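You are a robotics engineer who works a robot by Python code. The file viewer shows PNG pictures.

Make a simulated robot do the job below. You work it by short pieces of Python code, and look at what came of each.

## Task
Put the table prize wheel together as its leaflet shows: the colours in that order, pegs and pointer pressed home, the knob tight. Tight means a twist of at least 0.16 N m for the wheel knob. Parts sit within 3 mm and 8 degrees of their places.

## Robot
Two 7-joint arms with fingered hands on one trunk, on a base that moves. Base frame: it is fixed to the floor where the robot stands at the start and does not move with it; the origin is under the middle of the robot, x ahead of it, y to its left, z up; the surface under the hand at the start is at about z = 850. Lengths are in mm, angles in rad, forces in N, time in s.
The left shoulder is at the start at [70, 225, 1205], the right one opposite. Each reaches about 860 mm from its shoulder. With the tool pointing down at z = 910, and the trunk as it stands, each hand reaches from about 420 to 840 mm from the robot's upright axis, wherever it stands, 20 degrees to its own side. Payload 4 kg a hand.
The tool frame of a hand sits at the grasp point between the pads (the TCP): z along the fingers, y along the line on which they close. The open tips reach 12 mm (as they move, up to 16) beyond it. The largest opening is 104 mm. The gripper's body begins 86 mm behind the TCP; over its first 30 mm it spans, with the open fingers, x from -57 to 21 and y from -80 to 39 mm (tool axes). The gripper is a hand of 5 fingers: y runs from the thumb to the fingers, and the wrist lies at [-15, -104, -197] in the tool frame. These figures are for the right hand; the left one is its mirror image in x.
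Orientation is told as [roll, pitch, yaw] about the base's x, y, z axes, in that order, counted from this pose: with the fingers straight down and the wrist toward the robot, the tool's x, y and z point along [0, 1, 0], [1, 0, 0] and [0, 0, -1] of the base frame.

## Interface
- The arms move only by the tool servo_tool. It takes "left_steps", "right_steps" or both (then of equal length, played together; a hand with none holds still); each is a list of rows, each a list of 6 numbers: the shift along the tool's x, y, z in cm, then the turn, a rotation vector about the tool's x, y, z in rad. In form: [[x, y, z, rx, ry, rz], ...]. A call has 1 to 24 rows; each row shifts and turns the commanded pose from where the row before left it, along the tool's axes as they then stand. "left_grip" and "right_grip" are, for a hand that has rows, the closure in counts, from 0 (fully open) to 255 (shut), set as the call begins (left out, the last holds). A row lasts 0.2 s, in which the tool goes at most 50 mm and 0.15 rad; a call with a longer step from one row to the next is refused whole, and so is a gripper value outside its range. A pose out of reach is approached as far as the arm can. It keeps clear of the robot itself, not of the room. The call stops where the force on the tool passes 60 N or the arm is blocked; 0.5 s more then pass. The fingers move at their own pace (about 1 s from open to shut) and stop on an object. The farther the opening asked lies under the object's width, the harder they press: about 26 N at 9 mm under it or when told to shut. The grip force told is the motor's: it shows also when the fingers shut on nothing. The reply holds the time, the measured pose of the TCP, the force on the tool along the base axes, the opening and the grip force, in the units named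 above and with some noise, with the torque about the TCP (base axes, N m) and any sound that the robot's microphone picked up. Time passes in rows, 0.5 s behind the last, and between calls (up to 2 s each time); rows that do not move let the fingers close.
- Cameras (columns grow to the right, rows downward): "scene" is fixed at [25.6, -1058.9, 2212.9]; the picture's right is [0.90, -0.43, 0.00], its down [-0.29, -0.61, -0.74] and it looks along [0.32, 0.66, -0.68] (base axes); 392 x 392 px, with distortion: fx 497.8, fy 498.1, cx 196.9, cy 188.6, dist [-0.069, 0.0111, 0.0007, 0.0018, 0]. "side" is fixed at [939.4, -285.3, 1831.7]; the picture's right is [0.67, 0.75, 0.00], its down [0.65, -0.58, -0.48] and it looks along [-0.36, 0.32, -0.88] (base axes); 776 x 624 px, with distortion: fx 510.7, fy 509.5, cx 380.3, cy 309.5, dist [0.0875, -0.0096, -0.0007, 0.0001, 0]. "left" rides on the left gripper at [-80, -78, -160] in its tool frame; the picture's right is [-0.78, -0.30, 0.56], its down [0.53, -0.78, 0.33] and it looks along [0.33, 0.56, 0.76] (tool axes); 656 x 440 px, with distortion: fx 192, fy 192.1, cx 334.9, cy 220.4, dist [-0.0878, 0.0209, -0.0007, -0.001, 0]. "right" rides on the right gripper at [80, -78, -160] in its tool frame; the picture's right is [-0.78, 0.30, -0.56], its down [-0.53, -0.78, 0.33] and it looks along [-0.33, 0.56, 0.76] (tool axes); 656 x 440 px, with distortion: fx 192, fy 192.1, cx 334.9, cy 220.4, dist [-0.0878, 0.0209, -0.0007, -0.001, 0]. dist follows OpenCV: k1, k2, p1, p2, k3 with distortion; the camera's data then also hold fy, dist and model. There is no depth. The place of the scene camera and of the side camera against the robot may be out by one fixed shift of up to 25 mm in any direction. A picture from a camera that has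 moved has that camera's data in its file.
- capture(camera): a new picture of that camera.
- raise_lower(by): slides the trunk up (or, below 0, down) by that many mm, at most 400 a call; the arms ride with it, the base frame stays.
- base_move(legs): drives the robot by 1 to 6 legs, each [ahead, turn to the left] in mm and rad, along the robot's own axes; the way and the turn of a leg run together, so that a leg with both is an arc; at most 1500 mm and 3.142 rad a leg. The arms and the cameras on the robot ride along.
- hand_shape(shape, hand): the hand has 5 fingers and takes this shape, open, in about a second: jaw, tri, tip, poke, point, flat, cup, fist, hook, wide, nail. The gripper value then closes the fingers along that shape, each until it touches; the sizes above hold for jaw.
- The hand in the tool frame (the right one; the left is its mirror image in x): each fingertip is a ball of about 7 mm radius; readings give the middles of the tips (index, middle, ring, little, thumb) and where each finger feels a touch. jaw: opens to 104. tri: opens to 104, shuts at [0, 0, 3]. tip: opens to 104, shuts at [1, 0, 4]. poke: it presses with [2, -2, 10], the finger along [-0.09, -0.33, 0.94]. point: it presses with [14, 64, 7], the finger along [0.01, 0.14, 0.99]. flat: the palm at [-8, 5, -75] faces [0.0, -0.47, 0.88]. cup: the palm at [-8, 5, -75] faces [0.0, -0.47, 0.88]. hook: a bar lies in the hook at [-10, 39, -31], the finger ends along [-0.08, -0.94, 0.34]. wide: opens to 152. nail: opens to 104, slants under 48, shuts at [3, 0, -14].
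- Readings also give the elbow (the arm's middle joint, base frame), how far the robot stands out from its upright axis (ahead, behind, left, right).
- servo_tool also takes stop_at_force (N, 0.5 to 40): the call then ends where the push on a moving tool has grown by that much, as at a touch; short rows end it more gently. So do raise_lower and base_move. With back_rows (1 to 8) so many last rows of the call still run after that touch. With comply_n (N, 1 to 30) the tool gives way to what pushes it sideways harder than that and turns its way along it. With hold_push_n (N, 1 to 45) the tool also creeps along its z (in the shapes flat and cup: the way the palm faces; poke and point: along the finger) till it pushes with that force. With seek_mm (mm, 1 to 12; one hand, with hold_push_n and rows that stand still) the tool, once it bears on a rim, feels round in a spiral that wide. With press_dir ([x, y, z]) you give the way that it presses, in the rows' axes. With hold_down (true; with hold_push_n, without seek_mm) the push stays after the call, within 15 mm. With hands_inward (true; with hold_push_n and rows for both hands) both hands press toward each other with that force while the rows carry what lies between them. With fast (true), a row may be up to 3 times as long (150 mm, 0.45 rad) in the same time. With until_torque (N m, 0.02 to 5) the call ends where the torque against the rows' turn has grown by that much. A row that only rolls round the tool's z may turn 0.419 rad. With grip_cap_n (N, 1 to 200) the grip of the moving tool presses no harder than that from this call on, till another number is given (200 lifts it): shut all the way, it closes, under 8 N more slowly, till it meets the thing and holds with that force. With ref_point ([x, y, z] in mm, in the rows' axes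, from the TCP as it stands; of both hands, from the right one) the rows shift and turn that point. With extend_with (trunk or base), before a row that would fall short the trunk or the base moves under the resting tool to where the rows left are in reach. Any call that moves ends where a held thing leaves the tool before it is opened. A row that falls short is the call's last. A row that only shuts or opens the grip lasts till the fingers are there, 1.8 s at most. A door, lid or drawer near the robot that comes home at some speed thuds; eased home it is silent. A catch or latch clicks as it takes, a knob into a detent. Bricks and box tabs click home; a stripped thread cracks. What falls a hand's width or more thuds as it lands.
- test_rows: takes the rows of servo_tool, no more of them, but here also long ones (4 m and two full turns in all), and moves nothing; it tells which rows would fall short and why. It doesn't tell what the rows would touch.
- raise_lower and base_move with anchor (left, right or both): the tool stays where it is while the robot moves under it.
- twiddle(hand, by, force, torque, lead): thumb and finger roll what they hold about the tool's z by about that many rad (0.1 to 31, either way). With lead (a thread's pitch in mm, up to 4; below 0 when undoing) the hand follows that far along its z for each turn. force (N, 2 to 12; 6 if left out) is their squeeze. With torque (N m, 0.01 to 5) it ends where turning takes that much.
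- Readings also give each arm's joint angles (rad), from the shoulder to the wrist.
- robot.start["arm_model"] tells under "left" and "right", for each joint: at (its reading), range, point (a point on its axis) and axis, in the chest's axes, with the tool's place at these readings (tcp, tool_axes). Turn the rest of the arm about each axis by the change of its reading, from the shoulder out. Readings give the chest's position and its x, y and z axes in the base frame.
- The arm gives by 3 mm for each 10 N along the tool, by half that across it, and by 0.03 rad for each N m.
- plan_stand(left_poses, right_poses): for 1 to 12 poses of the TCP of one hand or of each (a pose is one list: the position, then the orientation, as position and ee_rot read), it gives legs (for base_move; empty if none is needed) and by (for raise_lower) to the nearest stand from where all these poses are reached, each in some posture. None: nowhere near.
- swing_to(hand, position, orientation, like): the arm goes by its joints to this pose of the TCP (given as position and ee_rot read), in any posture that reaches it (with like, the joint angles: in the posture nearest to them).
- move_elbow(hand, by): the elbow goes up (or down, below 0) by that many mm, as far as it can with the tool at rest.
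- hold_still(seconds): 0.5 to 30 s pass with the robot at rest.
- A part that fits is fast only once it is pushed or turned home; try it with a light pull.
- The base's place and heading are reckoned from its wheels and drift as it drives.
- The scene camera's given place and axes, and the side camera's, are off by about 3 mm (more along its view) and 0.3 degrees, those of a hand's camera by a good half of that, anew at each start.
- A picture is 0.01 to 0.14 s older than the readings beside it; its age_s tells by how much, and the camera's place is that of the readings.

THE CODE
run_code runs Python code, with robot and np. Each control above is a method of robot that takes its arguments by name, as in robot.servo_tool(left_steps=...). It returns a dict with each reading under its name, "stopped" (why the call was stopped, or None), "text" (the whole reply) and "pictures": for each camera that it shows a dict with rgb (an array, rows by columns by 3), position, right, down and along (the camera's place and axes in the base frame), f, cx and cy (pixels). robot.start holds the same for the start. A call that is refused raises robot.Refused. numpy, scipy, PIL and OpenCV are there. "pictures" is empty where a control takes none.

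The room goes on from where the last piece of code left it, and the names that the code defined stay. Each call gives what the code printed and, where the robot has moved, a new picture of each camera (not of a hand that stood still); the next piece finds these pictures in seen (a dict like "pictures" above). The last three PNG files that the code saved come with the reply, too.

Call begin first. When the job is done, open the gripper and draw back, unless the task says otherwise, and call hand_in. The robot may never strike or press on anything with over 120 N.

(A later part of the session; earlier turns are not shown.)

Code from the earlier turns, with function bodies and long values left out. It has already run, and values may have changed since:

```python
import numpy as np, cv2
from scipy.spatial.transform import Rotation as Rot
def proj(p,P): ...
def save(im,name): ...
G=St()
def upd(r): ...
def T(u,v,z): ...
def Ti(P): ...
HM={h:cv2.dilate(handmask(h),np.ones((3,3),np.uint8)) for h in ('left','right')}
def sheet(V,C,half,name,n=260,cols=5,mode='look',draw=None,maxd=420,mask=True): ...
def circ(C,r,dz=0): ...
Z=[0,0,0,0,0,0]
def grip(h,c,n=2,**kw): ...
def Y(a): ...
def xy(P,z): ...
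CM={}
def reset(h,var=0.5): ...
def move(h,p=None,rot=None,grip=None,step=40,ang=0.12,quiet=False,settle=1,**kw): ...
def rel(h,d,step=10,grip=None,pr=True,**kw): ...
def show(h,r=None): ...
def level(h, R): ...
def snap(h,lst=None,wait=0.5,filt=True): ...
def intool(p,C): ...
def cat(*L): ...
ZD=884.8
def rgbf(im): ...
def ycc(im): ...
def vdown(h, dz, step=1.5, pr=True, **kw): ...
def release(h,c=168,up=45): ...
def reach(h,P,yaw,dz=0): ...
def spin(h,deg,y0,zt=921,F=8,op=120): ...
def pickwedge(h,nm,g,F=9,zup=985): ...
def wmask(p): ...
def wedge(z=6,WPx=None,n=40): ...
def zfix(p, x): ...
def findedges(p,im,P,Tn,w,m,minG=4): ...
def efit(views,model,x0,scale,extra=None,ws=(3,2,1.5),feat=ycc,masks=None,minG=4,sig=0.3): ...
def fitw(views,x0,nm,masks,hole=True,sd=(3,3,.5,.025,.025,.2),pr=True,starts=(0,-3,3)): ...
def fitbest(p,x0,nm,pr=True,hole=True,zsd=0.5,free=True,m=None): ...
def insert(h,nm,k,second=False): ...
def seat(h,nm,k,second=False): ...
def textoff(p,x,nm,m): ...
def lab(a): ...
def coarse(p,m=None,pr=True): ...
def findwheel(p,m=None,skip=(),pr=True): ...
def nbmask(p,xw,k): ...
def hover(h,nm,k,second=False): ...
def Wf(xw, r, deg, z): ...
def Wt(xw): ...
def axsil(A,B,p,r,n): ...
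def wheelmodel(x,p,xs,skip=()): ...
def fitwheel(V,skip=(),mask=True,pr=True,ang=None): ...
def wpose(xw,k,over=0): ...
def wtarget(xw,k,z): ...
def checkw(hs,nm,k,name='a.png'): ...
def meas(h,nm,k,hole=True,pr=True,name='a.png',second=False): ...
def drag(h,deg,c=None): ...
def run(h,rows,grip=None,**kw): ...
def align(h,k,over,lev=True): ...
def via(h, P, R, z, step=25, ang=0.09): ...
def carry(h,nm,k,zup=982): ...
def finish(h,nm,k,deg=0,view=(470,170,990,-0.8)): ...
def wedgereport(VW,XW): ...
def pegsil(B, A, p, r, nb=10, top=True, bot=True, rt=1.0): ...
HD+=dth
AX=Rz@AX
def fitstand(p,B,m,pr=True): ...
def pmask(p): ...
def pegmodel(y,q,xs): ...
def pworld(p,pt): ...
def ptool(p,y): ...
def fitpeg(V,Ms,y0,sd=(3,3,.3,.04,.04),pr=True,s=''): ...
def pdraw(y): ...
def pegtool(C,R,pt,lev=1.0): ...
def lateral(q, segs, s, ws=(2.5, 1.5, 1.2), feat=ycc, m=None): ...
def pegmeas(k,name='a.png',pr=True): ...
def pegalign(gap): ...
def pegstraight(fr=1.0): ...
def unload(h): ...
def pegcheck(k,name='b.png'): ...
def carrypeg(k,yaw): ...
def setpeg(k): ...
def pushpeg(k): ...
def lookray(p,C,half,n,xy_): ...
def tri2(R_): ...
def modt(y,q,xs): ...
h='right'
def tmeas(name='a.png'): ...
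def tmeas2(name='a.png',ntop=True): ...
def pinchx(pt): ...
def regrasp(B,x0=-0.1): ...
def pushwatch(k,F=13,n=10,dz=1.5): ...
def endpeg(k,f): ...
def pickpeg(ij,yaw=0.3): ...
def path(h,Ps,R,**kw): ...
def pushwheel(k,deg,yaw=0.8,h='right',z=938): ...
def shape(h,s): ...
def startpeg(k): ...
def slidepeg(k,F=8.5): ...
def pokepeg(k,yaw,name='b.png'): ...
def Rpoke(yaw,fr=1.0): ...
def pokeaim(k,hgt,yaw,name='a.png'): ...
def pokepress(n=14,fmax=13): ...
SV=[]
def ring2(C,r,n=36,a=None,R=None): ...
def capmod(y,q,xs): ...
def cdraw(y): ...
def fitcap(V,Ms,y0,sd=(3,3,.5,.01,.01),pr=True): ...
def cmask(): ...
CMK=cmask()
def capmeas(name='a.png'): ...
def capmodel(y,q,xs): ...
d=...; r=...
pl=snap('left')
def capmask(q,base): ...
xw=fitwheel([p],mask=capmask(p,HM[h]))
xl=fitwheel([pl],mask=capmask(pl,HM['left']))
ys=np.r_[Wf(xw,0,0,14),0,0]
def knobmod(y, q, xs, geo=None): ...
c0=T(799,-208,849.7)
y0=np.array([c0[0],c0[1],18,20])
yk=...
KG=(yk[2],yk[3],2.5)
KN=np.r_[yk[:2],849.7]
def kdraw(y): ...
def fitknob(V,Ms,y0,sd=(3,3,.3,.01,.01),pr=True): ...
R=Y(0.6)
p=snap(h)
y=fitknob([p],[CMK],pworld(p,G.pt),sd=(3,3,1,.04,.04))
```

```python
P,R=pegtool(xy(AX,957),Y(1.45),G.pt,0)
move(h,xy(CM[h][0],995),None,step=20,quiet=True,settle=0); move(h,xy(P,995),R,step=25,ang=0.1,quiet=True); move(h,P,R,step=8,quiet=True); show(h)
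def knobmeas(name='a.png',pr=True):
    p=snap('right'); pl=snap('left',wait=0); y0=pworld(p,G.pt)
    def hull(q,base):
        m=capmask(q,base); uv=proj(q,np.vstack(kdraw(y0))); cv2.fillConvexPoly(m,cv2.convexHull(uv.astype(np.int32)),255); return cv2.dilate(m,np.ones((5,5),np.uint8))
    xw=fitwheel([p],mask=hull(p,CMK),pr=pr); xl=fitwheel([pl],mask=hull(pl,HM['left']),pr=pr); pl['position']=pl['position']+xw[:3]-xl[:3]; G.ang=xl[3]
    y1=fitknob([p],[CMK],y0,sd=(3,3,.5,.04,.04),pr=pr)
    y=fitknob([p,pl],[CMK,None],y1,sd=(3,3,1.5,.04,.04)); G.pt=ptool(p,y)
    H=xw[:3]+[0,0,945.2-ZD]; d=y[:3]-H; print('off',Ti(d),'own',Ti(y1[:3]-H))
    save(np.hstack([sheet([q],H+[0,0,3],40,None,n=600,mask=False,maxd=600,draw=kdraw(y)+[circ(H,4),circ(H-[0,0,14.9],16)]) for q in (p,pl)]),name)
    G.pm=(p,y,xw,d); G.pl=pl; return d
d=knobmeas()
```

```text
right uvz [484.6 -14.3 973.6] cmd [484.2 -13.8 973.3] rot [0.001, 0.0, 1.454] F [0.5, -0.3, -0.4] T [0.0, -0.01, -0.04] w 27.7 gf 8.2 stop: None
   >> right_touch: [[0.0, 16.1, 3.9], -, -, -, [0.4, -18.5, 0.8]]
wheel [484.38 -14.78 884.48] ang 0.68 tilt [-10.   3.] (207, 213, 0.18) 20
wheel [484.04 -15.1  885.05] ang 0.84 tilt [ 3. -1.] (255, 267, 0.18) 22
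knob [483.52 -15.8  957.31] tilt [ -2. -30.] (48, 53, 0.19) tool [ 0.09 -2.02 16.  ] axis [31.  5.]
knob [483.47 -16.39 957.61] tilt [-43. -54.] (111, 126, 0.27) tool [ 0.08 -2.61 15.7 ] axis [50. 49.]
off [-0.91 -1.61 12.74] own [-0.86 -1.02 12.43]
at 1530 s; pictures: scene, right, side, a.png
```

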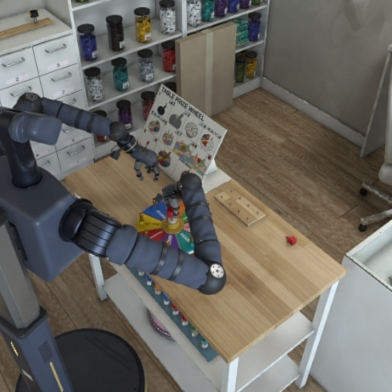

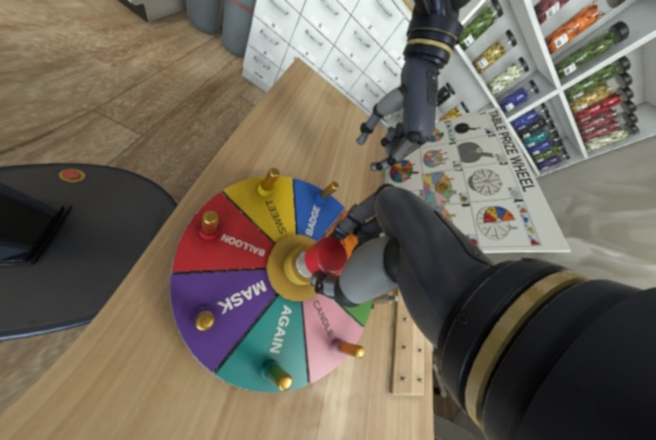

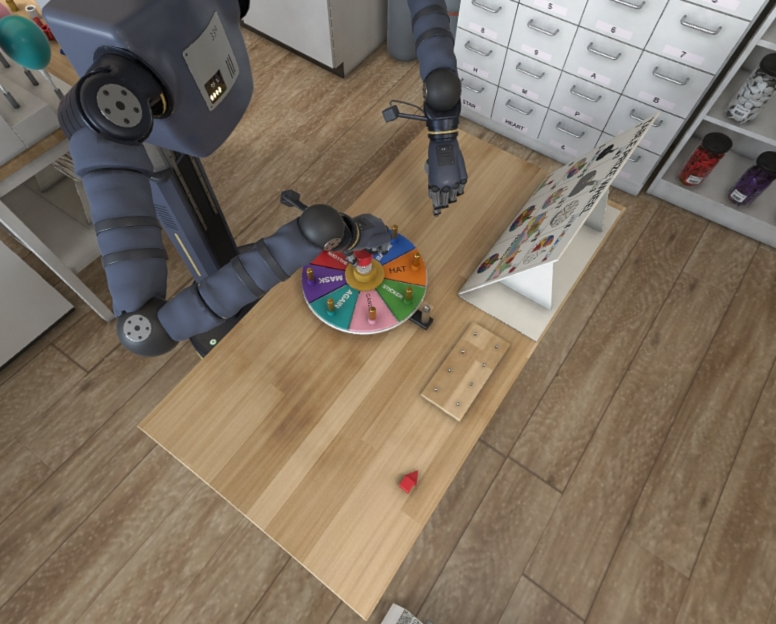

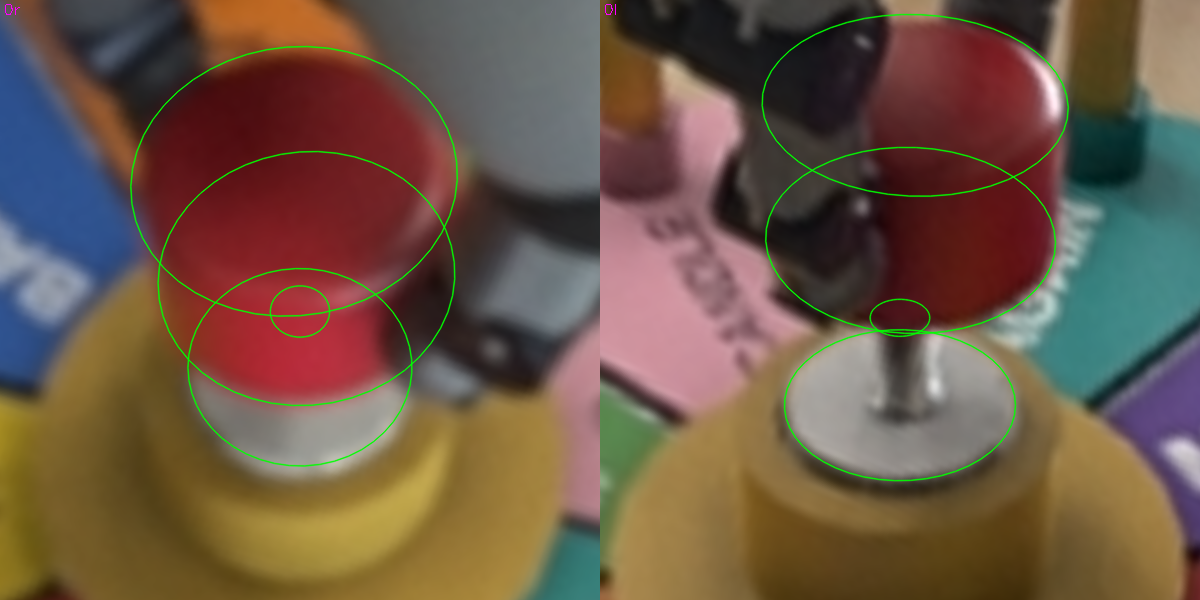

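```python
KV=[]
for yw,z in ((0.7,1010),(0.1,1010)):
    P,R=pegtool(xy(AX,z),Y(yw),G.pt,0); move(h,xy(CM[h][0],P[2]),None,step=15,quiet=True,settle=0); move(h,P,R,ang=0.1,quiet=True)
    d=knobmeas(pr=False); p,y,xw,_=G.pm; pl=G.pl; KV.append((p,pl,y,xw))
ims=[]
for p,pl,y,xw in KV:
    H=xw[:3]+[0,0,945.2-ZD]
    ims.append(np.hstack([sheet([pl],y[:3]+[0,0,10],35,None,n=450,mask=False,maxd=600,draw=kdraw(y))]+[sheet([q],H-[0,0,8],25,None,n=450,mask=False,maxd=600,draw=[circ(H,4),circ(H-[0,0,14.9],4),circ(H-[0,0,14.9],16)]) for q in (p,pl)]))
save(np.vstack(ims),'a.png')
```

```text
knob [ 484.69  -15.69 1009.61] tilt [-58. -42.] (95, 105, 0.23) tool [-0.81 -2.17 16.16] axis [71. 23.]
off [ 0.25 -1.1  65.02] own [-0.12 -0.94 65.45]
knob [ 484.24  -14.57 1010.  ] tilt [-53. -34.] (96, 105, 0.19) tool [-0.48 -1.72 15.92] axis [ 62. -11.]
off [ 0.75 -0.25 65.36] own [ 0.61 -0.19 65.24]
at 1536 s; pictures: scene, right, side, a.png
```

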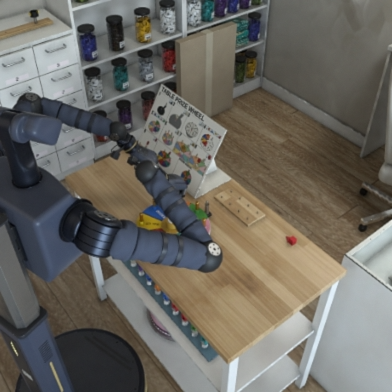

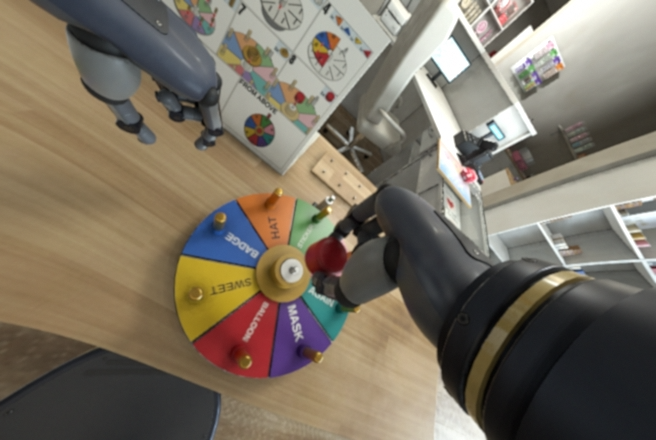

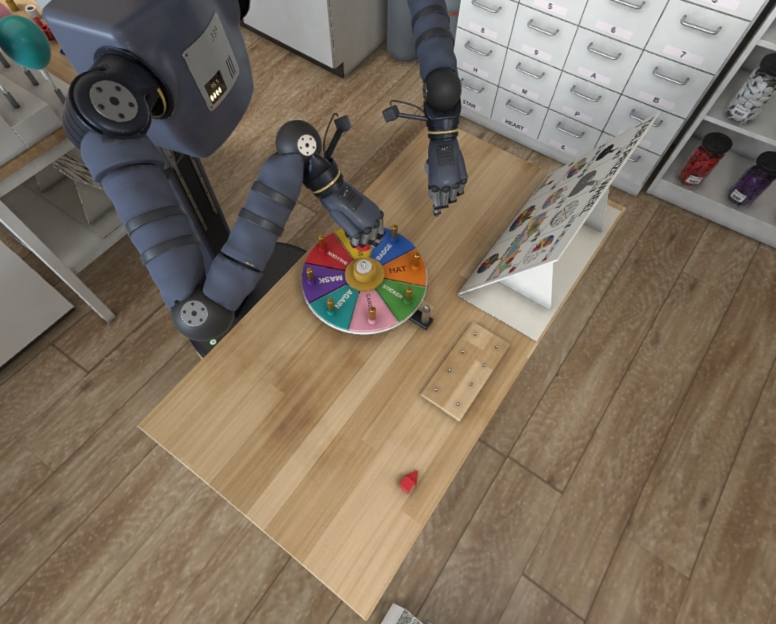

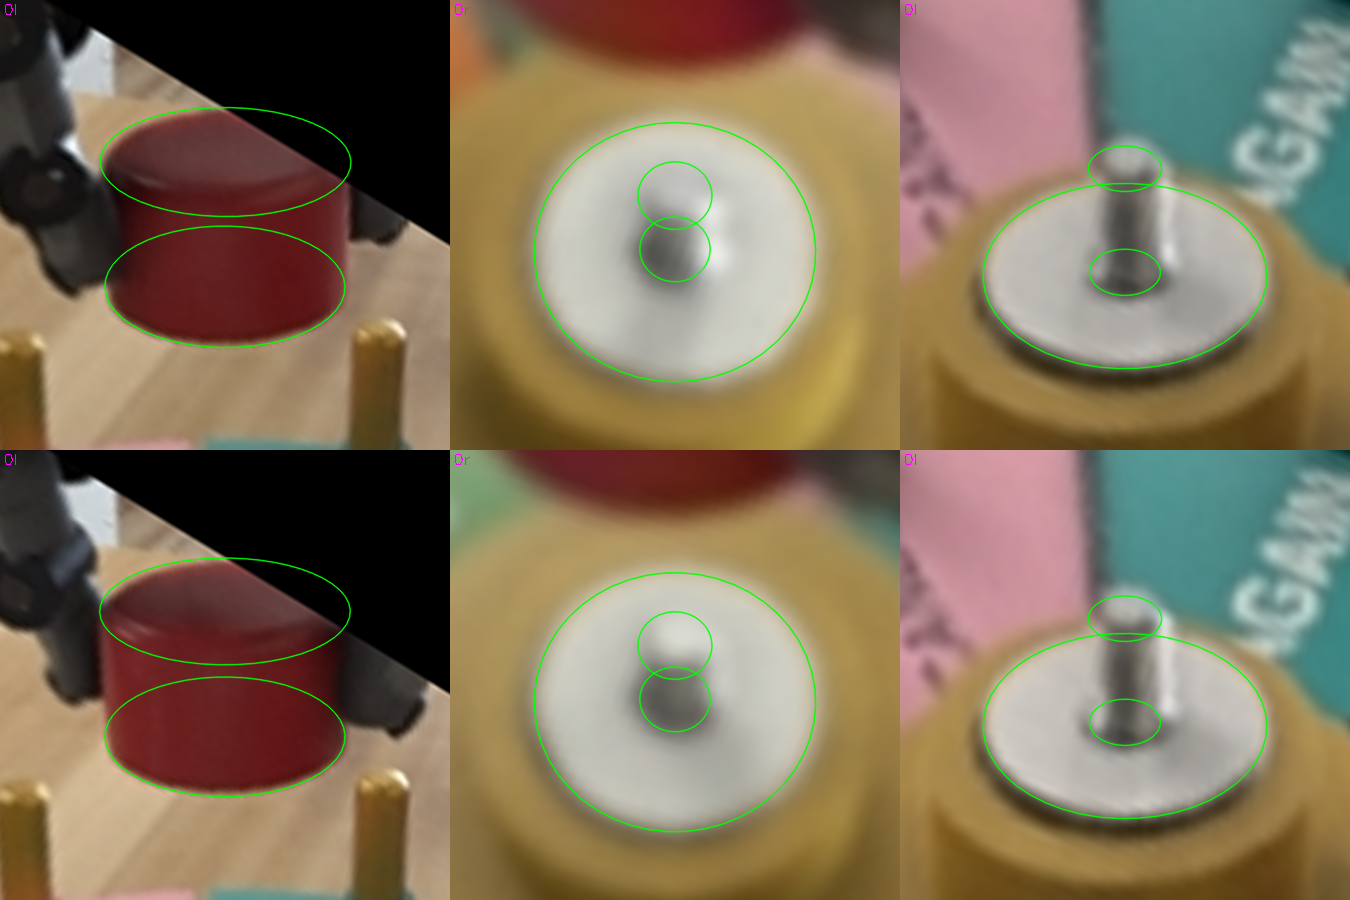

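```python
G.pt=(np.array([-0.2,-2.0,16.05]),np.array([0.01,0,-1.]))
def knobmeas(name='a.png',pr=False):
    p=snap('right'); pl=snap('left',wait=0); y0=pworld(p,G.pt)
    def hull(q,base):
        m=capmask(q,base); uv=proj(q,np.vstack(kdraw(y0))); cv2.fillConvexPoly(m,cv2.convexHull(uv.astype(np.int32)),255); return cv2.dilate(m,np.ones((5,5),np.uint8))
    xw=fitwheel([p],mask=hull(p,CMK),pr=pr); xl=fitwheel([pl],mask=hull(pl,HM['left']),pr=pr); pl['position']=pl['position']+xw[:3]-xl[:3]; G.ang=xl[3]
    y1=fitknob([p],[CMK],y0,sd=(3,3,.3,.015,.015),pr=pr)
    y=fitknob([p,pl],[CMK,None],y1,sd=(3,3,1.5,.012,.012))
    H=xw[:3]+T(-0.4,-0.2,945.2-ZD); d=(y[:3]+y1[:3])/2-H; print('off',Ti(y[:3]-H),'own',Ti(y1[:3]-H),'wheel ang %.1f'%G.ang)
    save(np.hstack([sheet([q],H+[0,0,3],40,None,n=600,mask=False,maxd=600,draw=kdraw(y)+[circ(H,4),circ(H-[0,0,14.9],16)]) for q in (p,pl)]),name)
    G.pm=(p,y,xw,d); G.pl=pl; return d
P,R=pegtool(xy(AX,950),Y(1.45),G.pt,0); move(h,xy(P,1000),R,ang=0.1,quiet=True); move(h,P,R,step=8,quiet=True)
d=knobmeas(); rel(h,-d+[0,0,2.5],pr=False); d=knobmeas()
if np.linalg.norm(d[:2])>0.5: rel(h,np.r_[-d[:2]*0.8,0],pr=False); d=knobmeas()
```

```text
knob [484.05 -16.72 949.78] tilt [ -5. -24.] (111, 125, 0.24) tool [-0.34 -2.82 15.84] axis [19.  6.]
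off [ 0.26 -1.44  4.59] own [ 0.27 -1.32  4.4 ] wheel ang 0.8
knob [484.14 -14.8  947.22] tilt [ -2. -20.] (108, 126, 0.23) tool [-0.6  -2.65 16.26] axis [16.  3.]
off [0.34 0.58 2.  ] own [0.2  0.57 2.24] wheel ang 0.8
knob [483.88 -15.61 947.  ] tilt [ -1. -21.] (109, 125, 0.22) tool [-0.61 -2.58 16.26] axis [18.  2.]
off [-0.   -0.33  1.83] own [-0.15 -0.36  2.08] wheel ang 0.8
at 1543 s; pictures: scene, right, side, a.png
```

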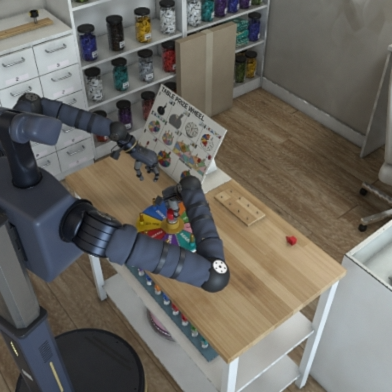

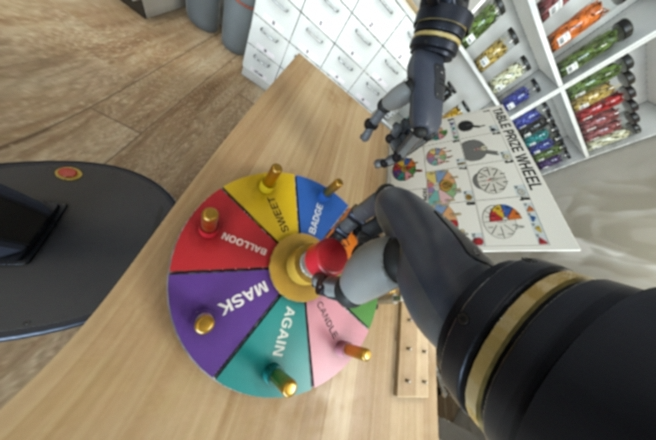

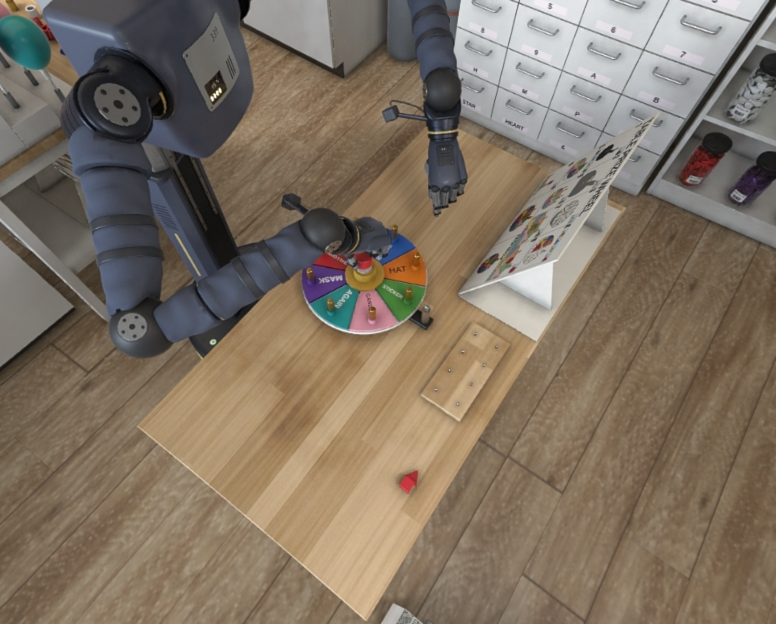

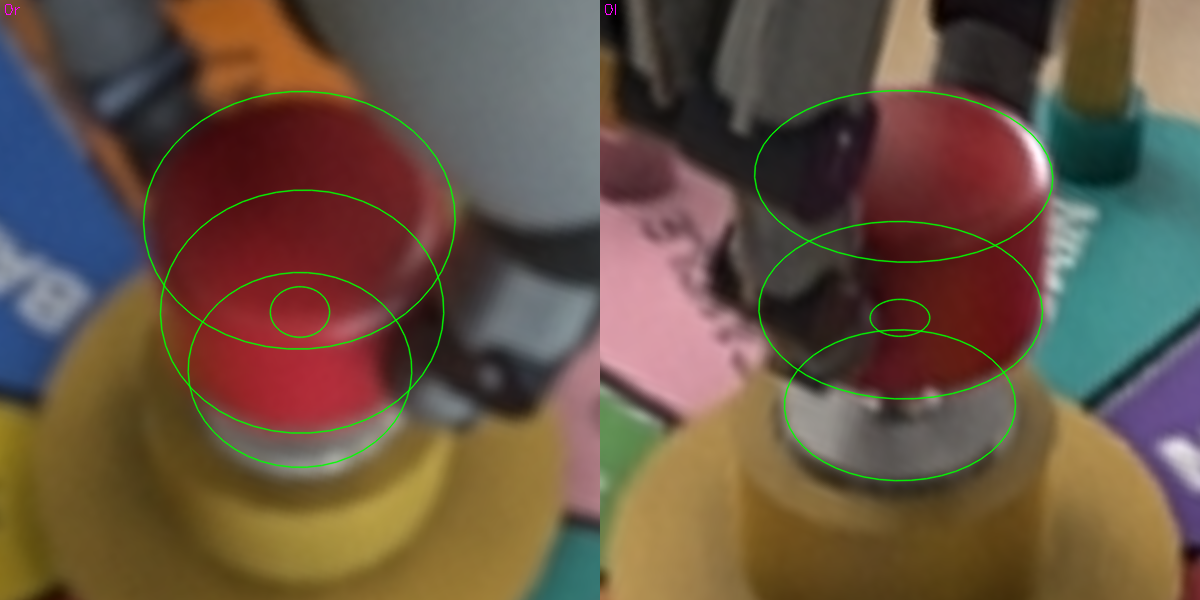

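```python
G.pt=(np.array([-0.5,-2.55,16.15]),np.array([0.012,0,-1.]))
for i in range(8):
    r=vdown(h,1.5,0.5,pr=False,stop_at_force=2.5); st=r['stopped']; t1=r['text']; r=upd(robot.hold_still(seconds=0.5)); f=r['right_mean force']
    print('z %.1f cmd %.1f'%(r['right_position'][2],CM[h][0][2]),f,r['right_wrist_torque'],[l for l in (t1+'\n'+r['text']).split('\n') if 'heard' in l])
    if f[2]>1.3 or st: break
d=knobmeas()
```

```text
z 961.7 cmd 961.8 [-0.18, 0.16, -0.5] [0.02, 0.03, 0.02] []
z 959.0 cmd 960.1 [0.05, 0.67, 0.27] [-0.02, -0.02, -0.01] []
z 959.1 cmd 958.7 [0.39, -0.01, -0.16] [-0.04, 0.01, 0.03] []
z 955.8 cmd 957.1 [-0.36, 0.07, -0.07] [-0.01, -0.03, 0.01] []
z 954.8 cmd 955.5 [0.29, 0.18, -0.17] [0.03, 0.01, 0.03] []
z 953.8 cmd 954.0 [0.61, -0.14, -0.4] [0.0, -0.01, 0.03] []
right uvz [483.5 -14.1 952.5] cmd [483.9 -13.1 952.5] rot [-0.001, -0.004, 1.451] F [1.0, 0.5, -1.3] T [0.1, 0.02, 0.06] w 28.3 gf 8.3 stop: stopped in row 3 (right hand): the force on the tool changed by as much as was asked; the commanded pose now lies on the row's line, as far along as the tool got
   >> right_touch: [[-1.1, 16.5, 3.9], -, -, -, [-1.1, -19.1, 1.1]]
z 952.6 cmd 952.5 [0.46, 0.65, -1.59] [0.08, 0.01, -0.01] []
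knob [484.52 -14.87 936.22] tilt [ 4. -6.] (99, 123, 0.26) tool [-0.95 -1.74 16.43] axis [ 5. -0.]
off [ 0.57  0.16 -8.85] own [ 0.7  -0.02 -8.56] wheel ang 0.8
at 1554 s; pictures: scene, right, side, a.png
```

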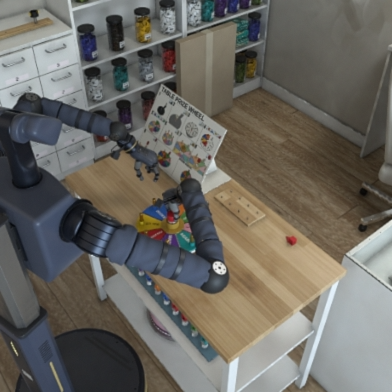

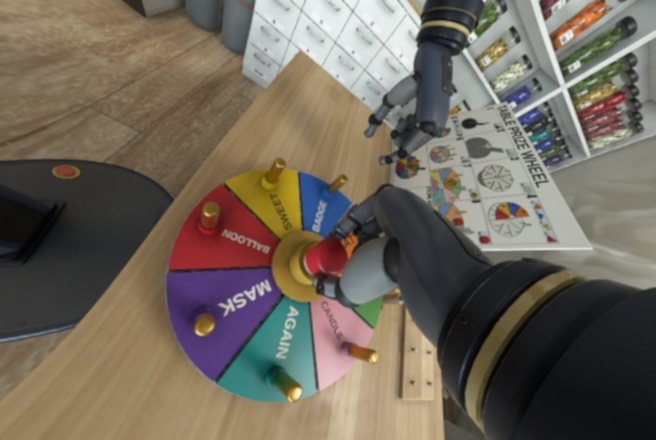

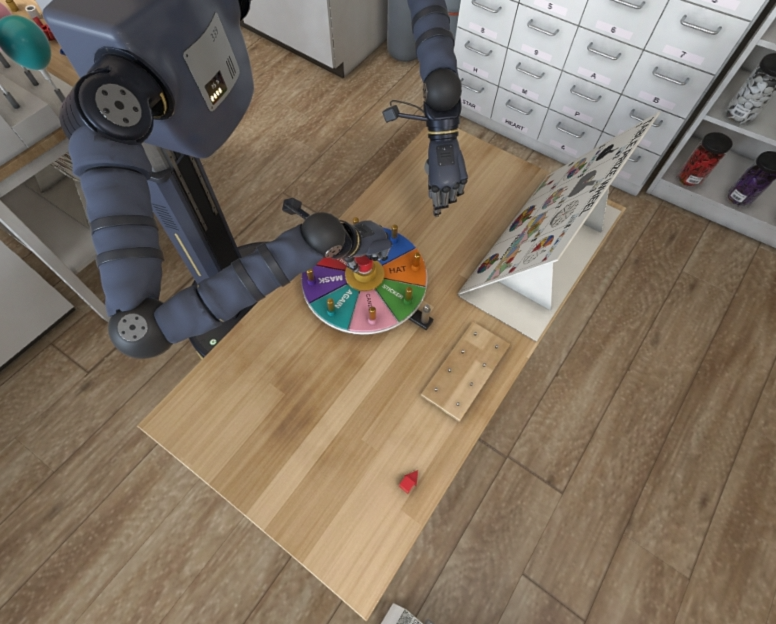

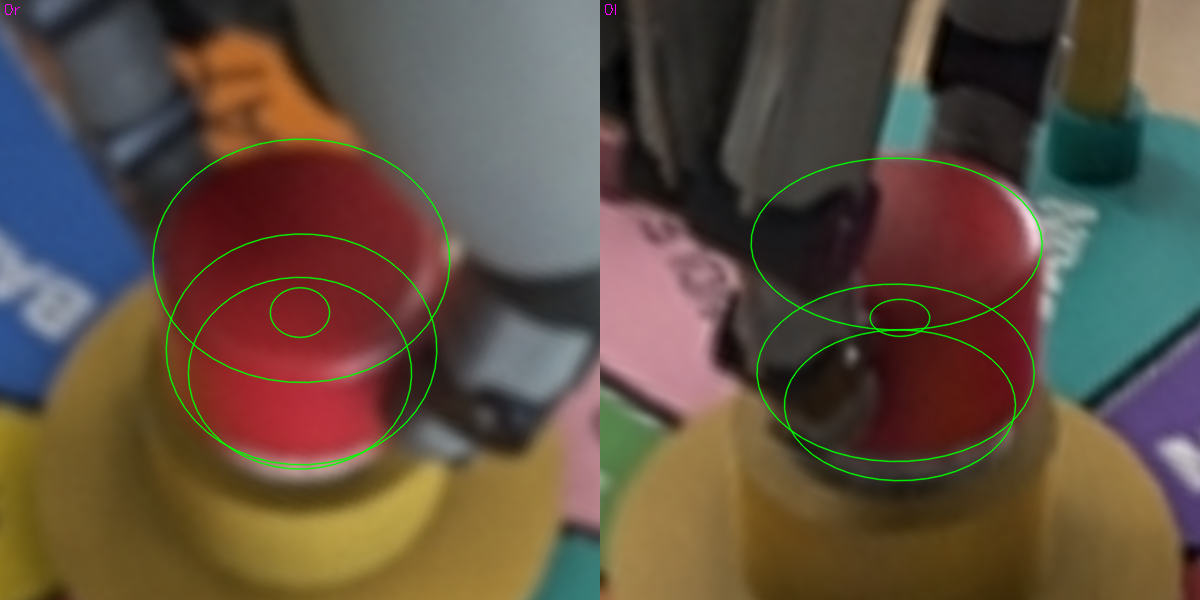

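```python
def turnrows(a,n,c,dz=0):
    # turn about the tool's z through the tool point c; dz along z in all
    Rr=Rot.from_rotvec([0,0,a/n]).as_matrix(); c=np.r_[c[:2],0]; s=c-Rr@c+[0,0,dz/n]
    return [list(np.r_[s/10,0,0,a/n])]*n
def heardtxt(r): return [l for l in r['text'].split('\n') if 'heard' in l or 'sound' in l]
c=np.array([-0.8,-2.0]); vdown(h,0.8,0.4,pr=False)
for i in range(4):
    r=run(h,turnrows(0.42,5,c,0.1)+[Z]*2,until_torque=0.15); print('z %.1f'%r['right_position'][2],'yaw %.2f'%(r['right_ee_rot'][2]-HD),r.get('right_mean force'),r['right_wrist_torque'],r['right_grip_width'],r['stopped'],heardtxt(r))
    if r['stopped']: break
d=knobmeas()
```

```text
z 953.1 yaw 1.03 [-0.41, -0.01, -0.03] [-0.01, -0.01, 0.02] 28.0 None []
z 952.4 yaw 0.61 [-0.91, -1.59, 0.27] [0.05, -0.02, 0.02] 28.0 None []
z 952.3 yaw 0.20 [-1.16, -2.69, 0.09] [-0.02, -0.03, 0.05] 27.7 None []
z 951.0 yaw -0.23 [-2.67, -3.27, -1.95] [0.02, -0.06, 0.03] 29.4 None []
knob [484.55 -15.81 934.82] tilt [-17.  -9.] (116, 125, 0.31) tool [-0.83 -2.28 16.12] axis [17. -8.]
off [ 0.32 -0.96 -9.1 ] own [ 0.16 -0.98 -9.09] wheel ang 0.8
at 1561 s; pictures: scene, right, side, a.png
```

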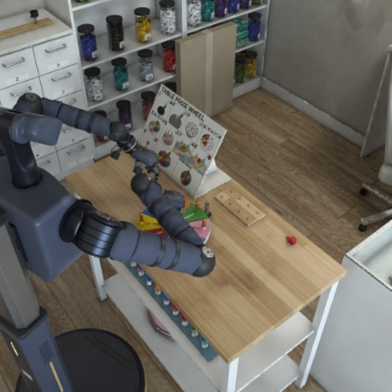

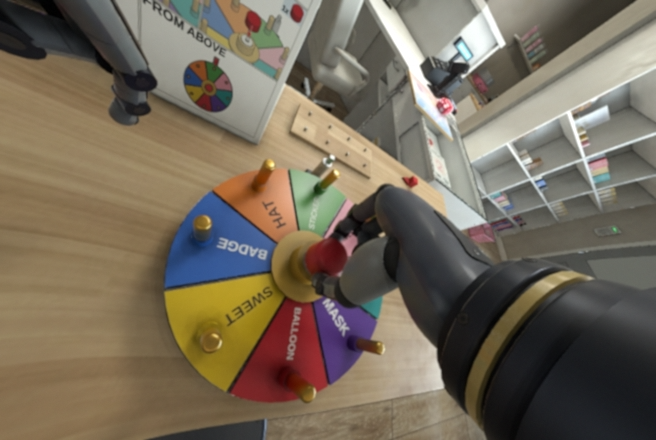

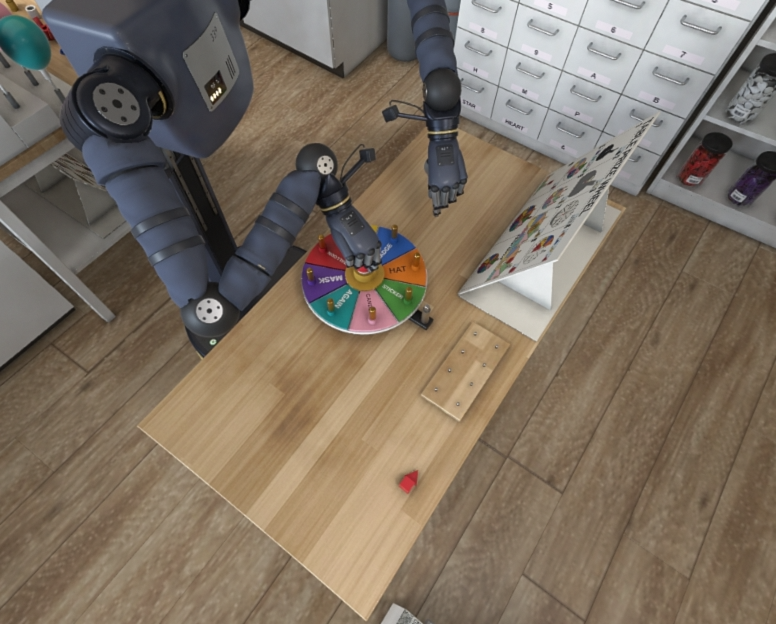

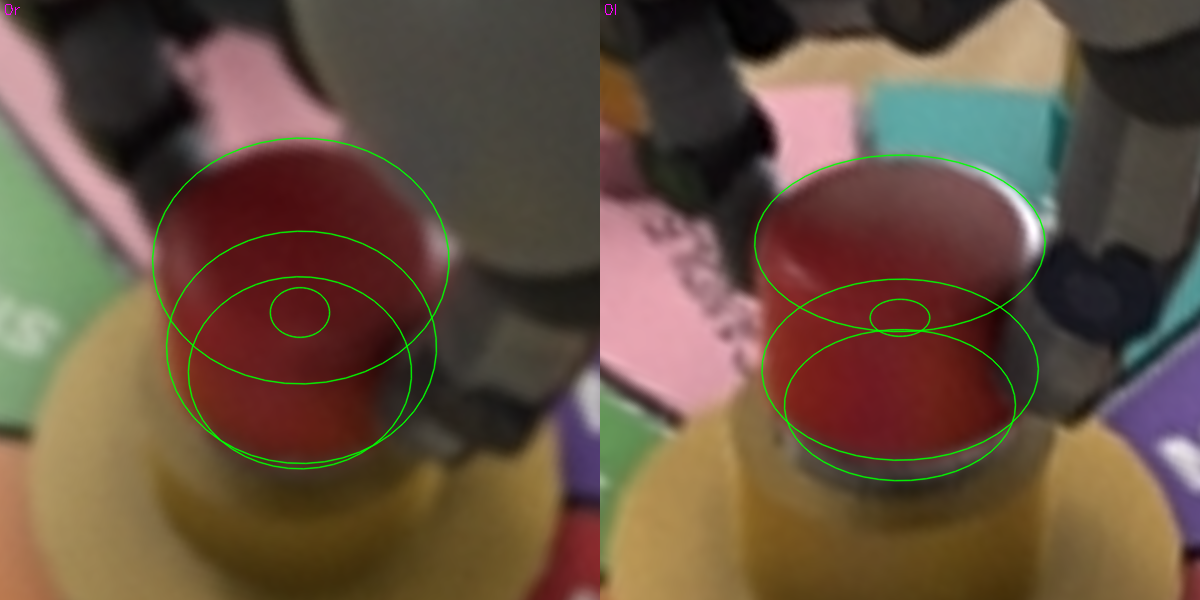

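```python
grip(h,130,3); show(h)
KA=xy(AX+T(0.2,0.2,0),951.5)
move(h,KA,None,step=2,quiet=True); move(h,KA,Y(0.5),ang=0.1,quiet=True); show(h)
def knobz(name='a.png',z0=None):
    p=snap('right'); pl=snap('left',wait=0)
    xw=fitwheel([p],mask=capmask(p,CMK),pr=False); xl=fitwheel([pl],mask=capmask(pl,HM['left']),pr=False); pl['position']=pl['position']+xw[:3]-xl[:3]; G.ang=xl[3]
    y0=np.r_[xw[:3]+[0,0,(z0 or G.kz)-ZD],0,0]
    y=fitknob([p,pl],[CMK,None],y0,sd=(1,1,3,.005,.005),pr=False)
    yl=fitknob([pl],[None],y0,sd=(.1,.1,3,.003,.003),pr=False)
    G.kz=y[2]-xw[2]+ZD; t=intool(p,y[:3]); print('knob foot z %.2f (left only %.2f)'%(G.kz,yl[2]-xw[2]+ZD),'in tool',t,'wheel',Ti(xl[:3]),'ang %.1f'%G.ang,G.fit)
    H=xw[:3]+[0,0,930.3-ZD]
    save(np.hstack([sheet([q],H+[0,0,10],40,None,n=500,mask=False,maxd=600,draw=kdraw(y)+[circ(H,16)]) for q in (p,pl)]),name)
    G.kp=p; return t
t=knobz(z0=936)
```

```text
right uvz [487.5 -13.8 951.7] cmd [486.9 -15.5 950.9] rot [0.002, -0.002, -0.23] F [-0.56, -0.96, -0.44] T [0.0, 0.02, -0.02] w 51.2 gf 0.0 stop: None
right uvz [484.5 -15.  952.6] cmd [484.2 -15.2 951.9] rot [-0.001, 0.002, 0.5] F [0.6, -0.5, 1.7] T [-0.01, -0.02, 0.0] w 51.2 gf 0.0 stop: None
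knob foot z 936.60 (left only 936.47) in tool [-0.37 -0.53 16.32] wheel [483.95 -15.21 885.23] ang 0.8 (72, 72, 0.31)
at 1566 s; pictures: scene, right, side, a.png
```

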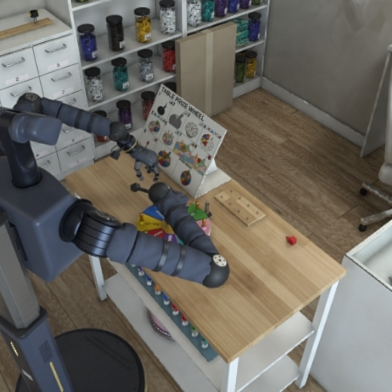

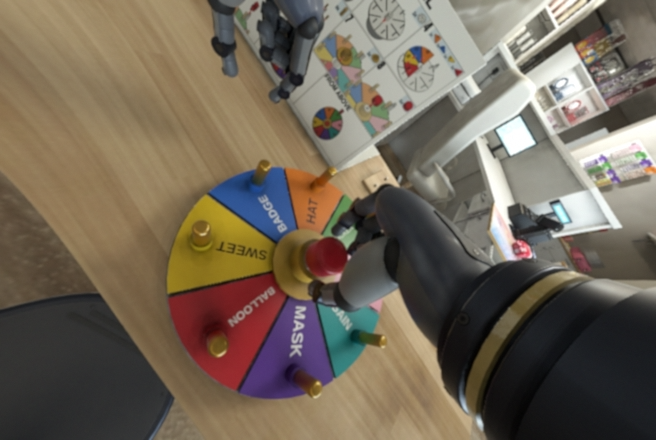

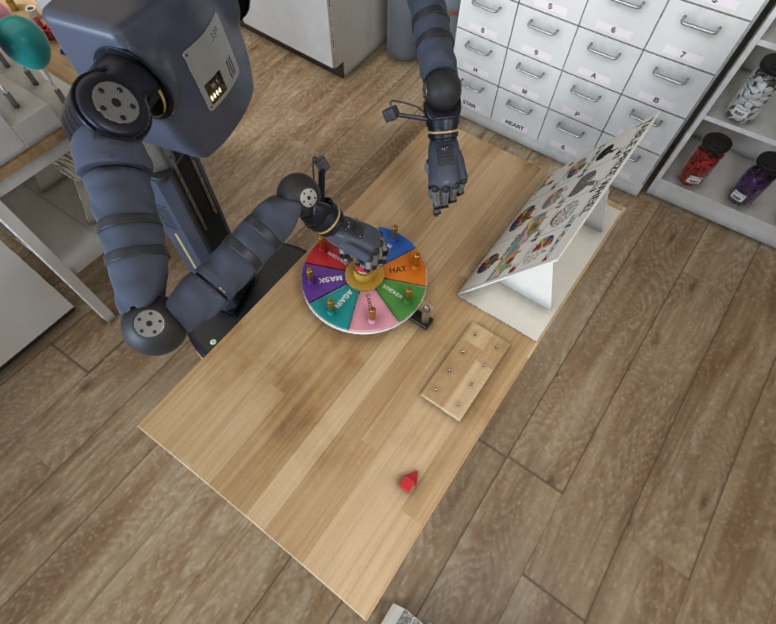

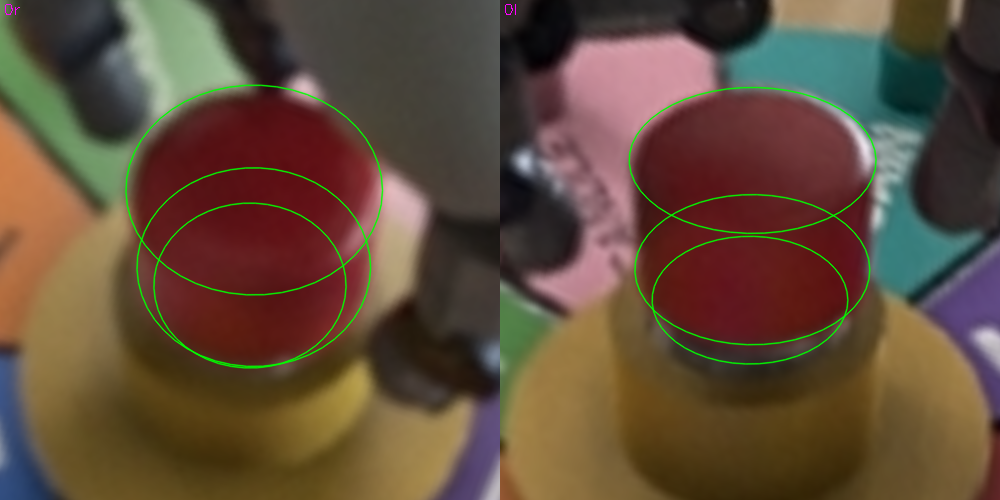

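```python
rel(h,G.kp['tR']@[t[0]-0.2,t[1]*0.5,0],pr=False)
r=robot.twiddle(hand='right',by=6.28,force=6,torque=0.12,lead=1.5); upd(r); print(r['stopped']); print('\n'.join(l for l in r['text'].split('\n') if not l.startswith('left')))
reset(h); t=knobz()
```

```text
None
clock: 1589.4
right_position: [475.9, 91.3, 951.5]
right_ee_rot: [0.001, 0.002, 0.719]
right_wrist_force: [0.1, -0.9, 0.2]
right_mean force: [0.21, 0.39, 0.24]
right_wrist_torque: [-0.02, 0.01, 0.02]
right_grip_width: 36.0
right_grip_force: 0.0
right_shape: tip
right_fingertips: [[8.3, 25.0, 4.0], [-7.7, -3.5, -50.5], [-24.1, -5.0, -59.0], [-36.1, -6.9, -64.9], [-8.2, -26.7, 3.1]]
right_joint angles: [0.815, 0.908, -1.08, 2.267, 0.599, -1.389, 1.012]
right_elbow: [441.5, -292.9, 1107.3]
trunk travel left (down, up): [-741.0, 199.0]
robot x, y, heading: [-2.1, 0.1, 0.519]
stands out: [619.0, 270.0, 454.0, 548.0]
chest position: [0.6, -0.0, 1246.2]
chest axes: [[0.8687, 0.4954, -0.0002], [-0.4954, 0.8687, 0.0001], [0.0002, 0.0, 1.0]]
fingers rolled: 6.231
strokes: 10
knob foot z 935.02 (left only 934.96) in tool [-0.02 -0.63 16.29] wheel [483.96 -15.16 885.29] ang 0.9 (72, 72, 0.38)
at 1590 s; pictures: scene, right, side, a.png
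```

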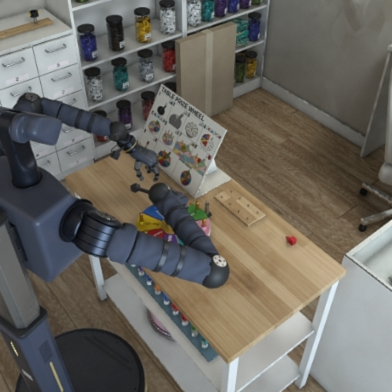

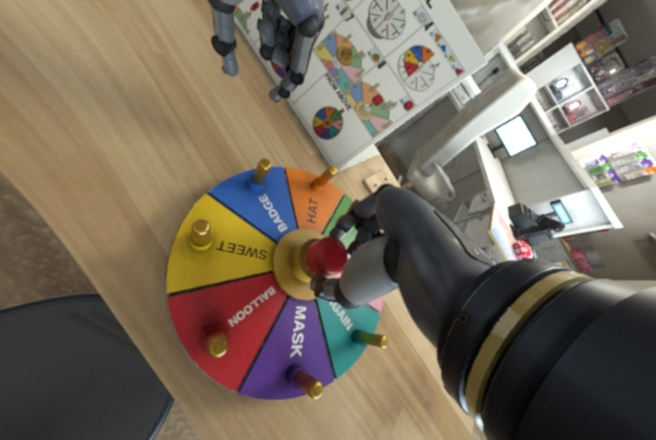

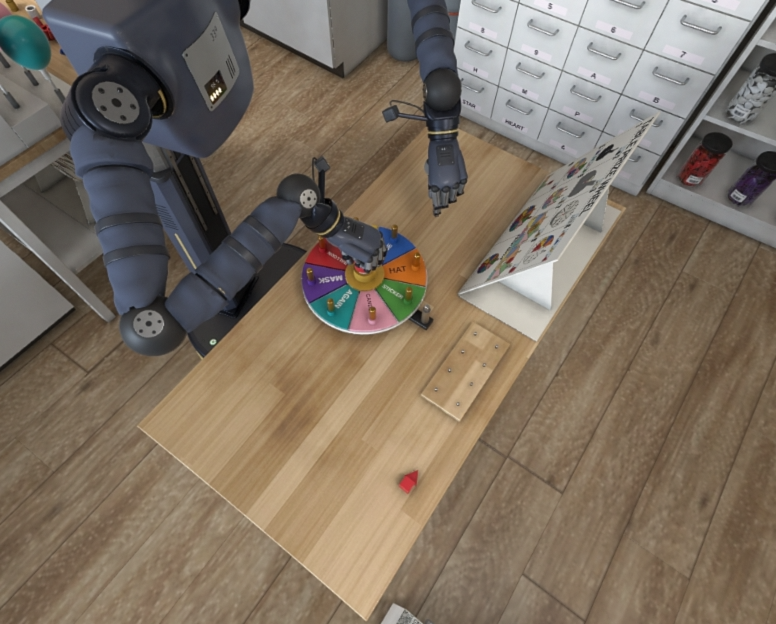

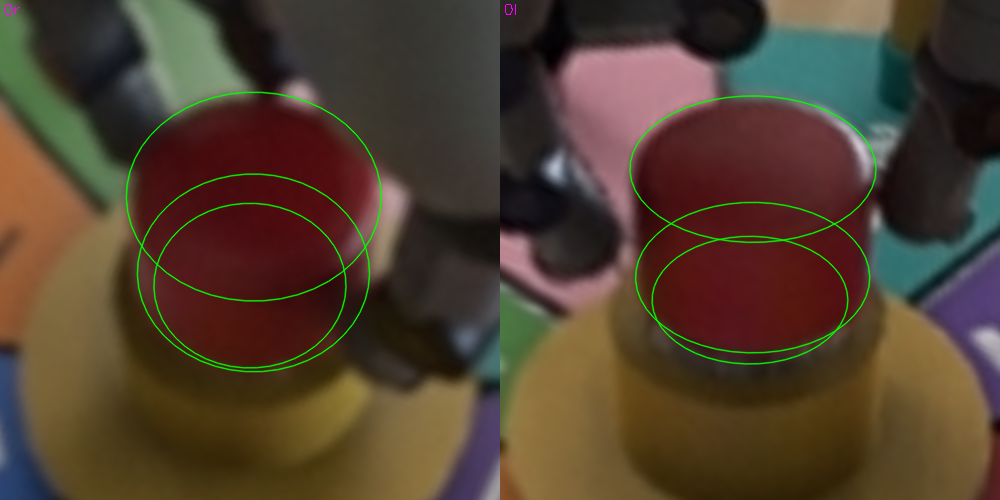

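```python
def tw(by,force,torque,lead=1.5):
    r=robot.twiddle(hand='right',by=by,force=force,torque=torque,lead=lead); upd(r); print('stop:',r['stopped']); 
    print('\n'.join(l for l in r['text'].split('\n') if not l.startswith(('left','chest','stands','robot','trunk','right_el','right_joint','right_shape'))))
    reset(h); return r
r=tw(18,6,0.12); t=knobz(z0=G.kz-r['fingers rolled']/6.283*1.5)
```

```text
stop: the twist at the wrist rose to the torque asked for
clock: 1631.9
right_position: [475.5, 93.0, 947.1]
right_ee_rot: [0.016, -0.007, 0.951]
right_wrist_force: [-1.1, -0.7, 0.3]
right_mean force: [-0.01, 0.0, 0.04]
right_wrist_torque: [-0.01, 0.02, 0.01]
right_grip_width: 42.3
right_grip_force: 0.1
right_fingertips: [[-0.5, 27.6, 3.7], [-8.4, -3.7, -47.6], [-25.0, -7.0, -56.1], [-36.3, -8.4, -62.2], [-0.3, -29.0, 3.0]]
fingers rolled: 8.203
strokes: 13
stopped: the twist at the wrist rose to the torque asked for
knob foot z 932.90 (left only 933.25) in tool [-1.26 -1.11 15.2 ] wheel [484.05 -15.08 885.13] ang 0.9 (72, 72, 0.39)
at 1632 s; pictures: scene, right, side, a.png
```

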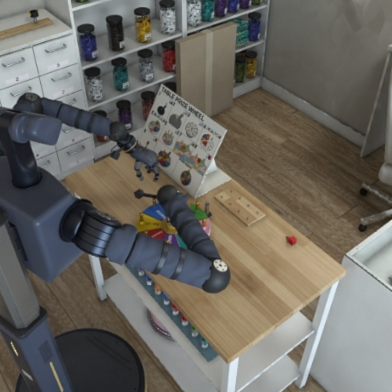

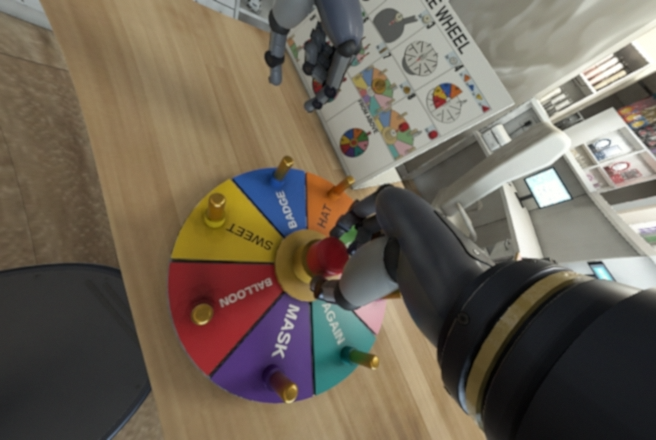

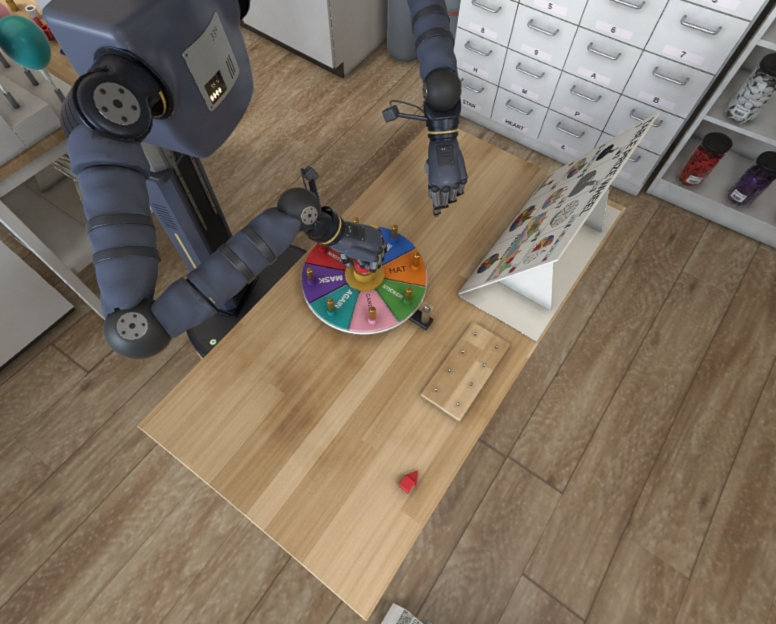

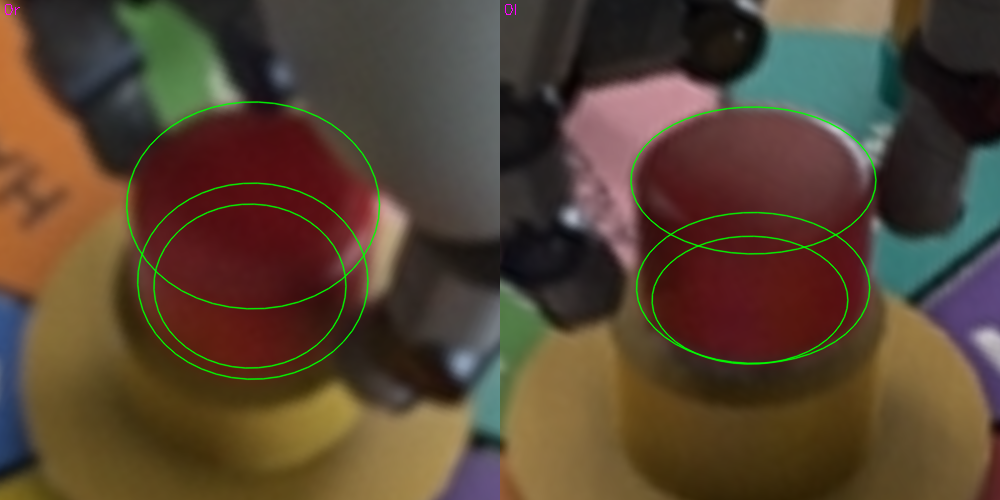

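```python
grip(h,130,2)
move(h,xy(CM[h][0],949),Y(1.0),ang=0.08,quiet=True); level(h,Y(1.0)); t=knobz(); rel(h,G.kp['tR']@[t[0]-0.2,t[1]*0.8,0],pr=False); t=knobz()
def meantq(n=6):
    A=[];F=[]
    for i in range(n):
        r=upd(robot.hold_still(seconds=0.5)); A.append(r['right_wrist_torque']); F.append(r['right_mean force'])
    return np.mean(A,0),np.mean(F,0),r
t0,f0,_=meantq(8); print('zero',t0.round(3),f0)
grip(h,255,5,grip_cap_n=6); grip(h,255,2,grip_cap_n=16); show(h); tq,f,_=meantq(4); print(tq.round(3),f)
c=np.array([t[0],t[1]]); tot=0
for i in range(10):
    r=run(h,turnrows(0.06,2,c,0.014)); tot+=0.06; hs=heardtxt(r); tq,f,r=meantq(3); print('turn %.2f yaw %.3f'%(tot,r['right_ee_rot'][2]-HD),'Tz %.3f'%(tq[2]-t0[2]),f,r['right_grip_force'],r['right_touch'][0],r['right_touch'][4],hs)
    if tq[2]-t0[2]>0.14: break
```

```text
knob foot z 933.12 (left only 933.39) in tool [ 0.04 -0.32 16.34] wheel [484.02 -15.05 885.14] ang 0.9 (72, 72, 0.38)
knob foot z 933.03 (left only 933.35) in tool [-0.03 -0.38 16.41] wheel [484.02 -15.08 885.09] ang 0.8 (72, 72, 0.36)
zero [-0.01  0.    0.  ] [-0.1   0.11  0.09]
right uvz [484.3 -14.9 947.4] cmd [484.  -14.6 948.6] rot [-0.004, 0.0, 0.995] F [0.51, 0.55, -0.16] T [0.06, -0.02, -0.04] w 30.6 gf 16.6 stop: None
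   >> right_touch: [[0.5, 18.1, 3.9], -, -, -, [-0.6, -18.2, 2.2]]
[ 0.03 -0.01 -0.04] [ 0.97  0.31 -0.02]
turn 0.06 yaw 0.937 Tz 0.001 [ 0.64 -0.68 -0.23] 16.1 [0.7, 16.8, 4.2] [-0.8, -19.1, 0.7] []
turn 0.12 yaw 0.882 Tz 0.164 [-0.37 -0.48  0.07] 15.8 [-0.2, 16.2, 2.3] [-1.1, -18.9, 0.8] []
at 1650 s; pictures: scene, right, side, a.png
```

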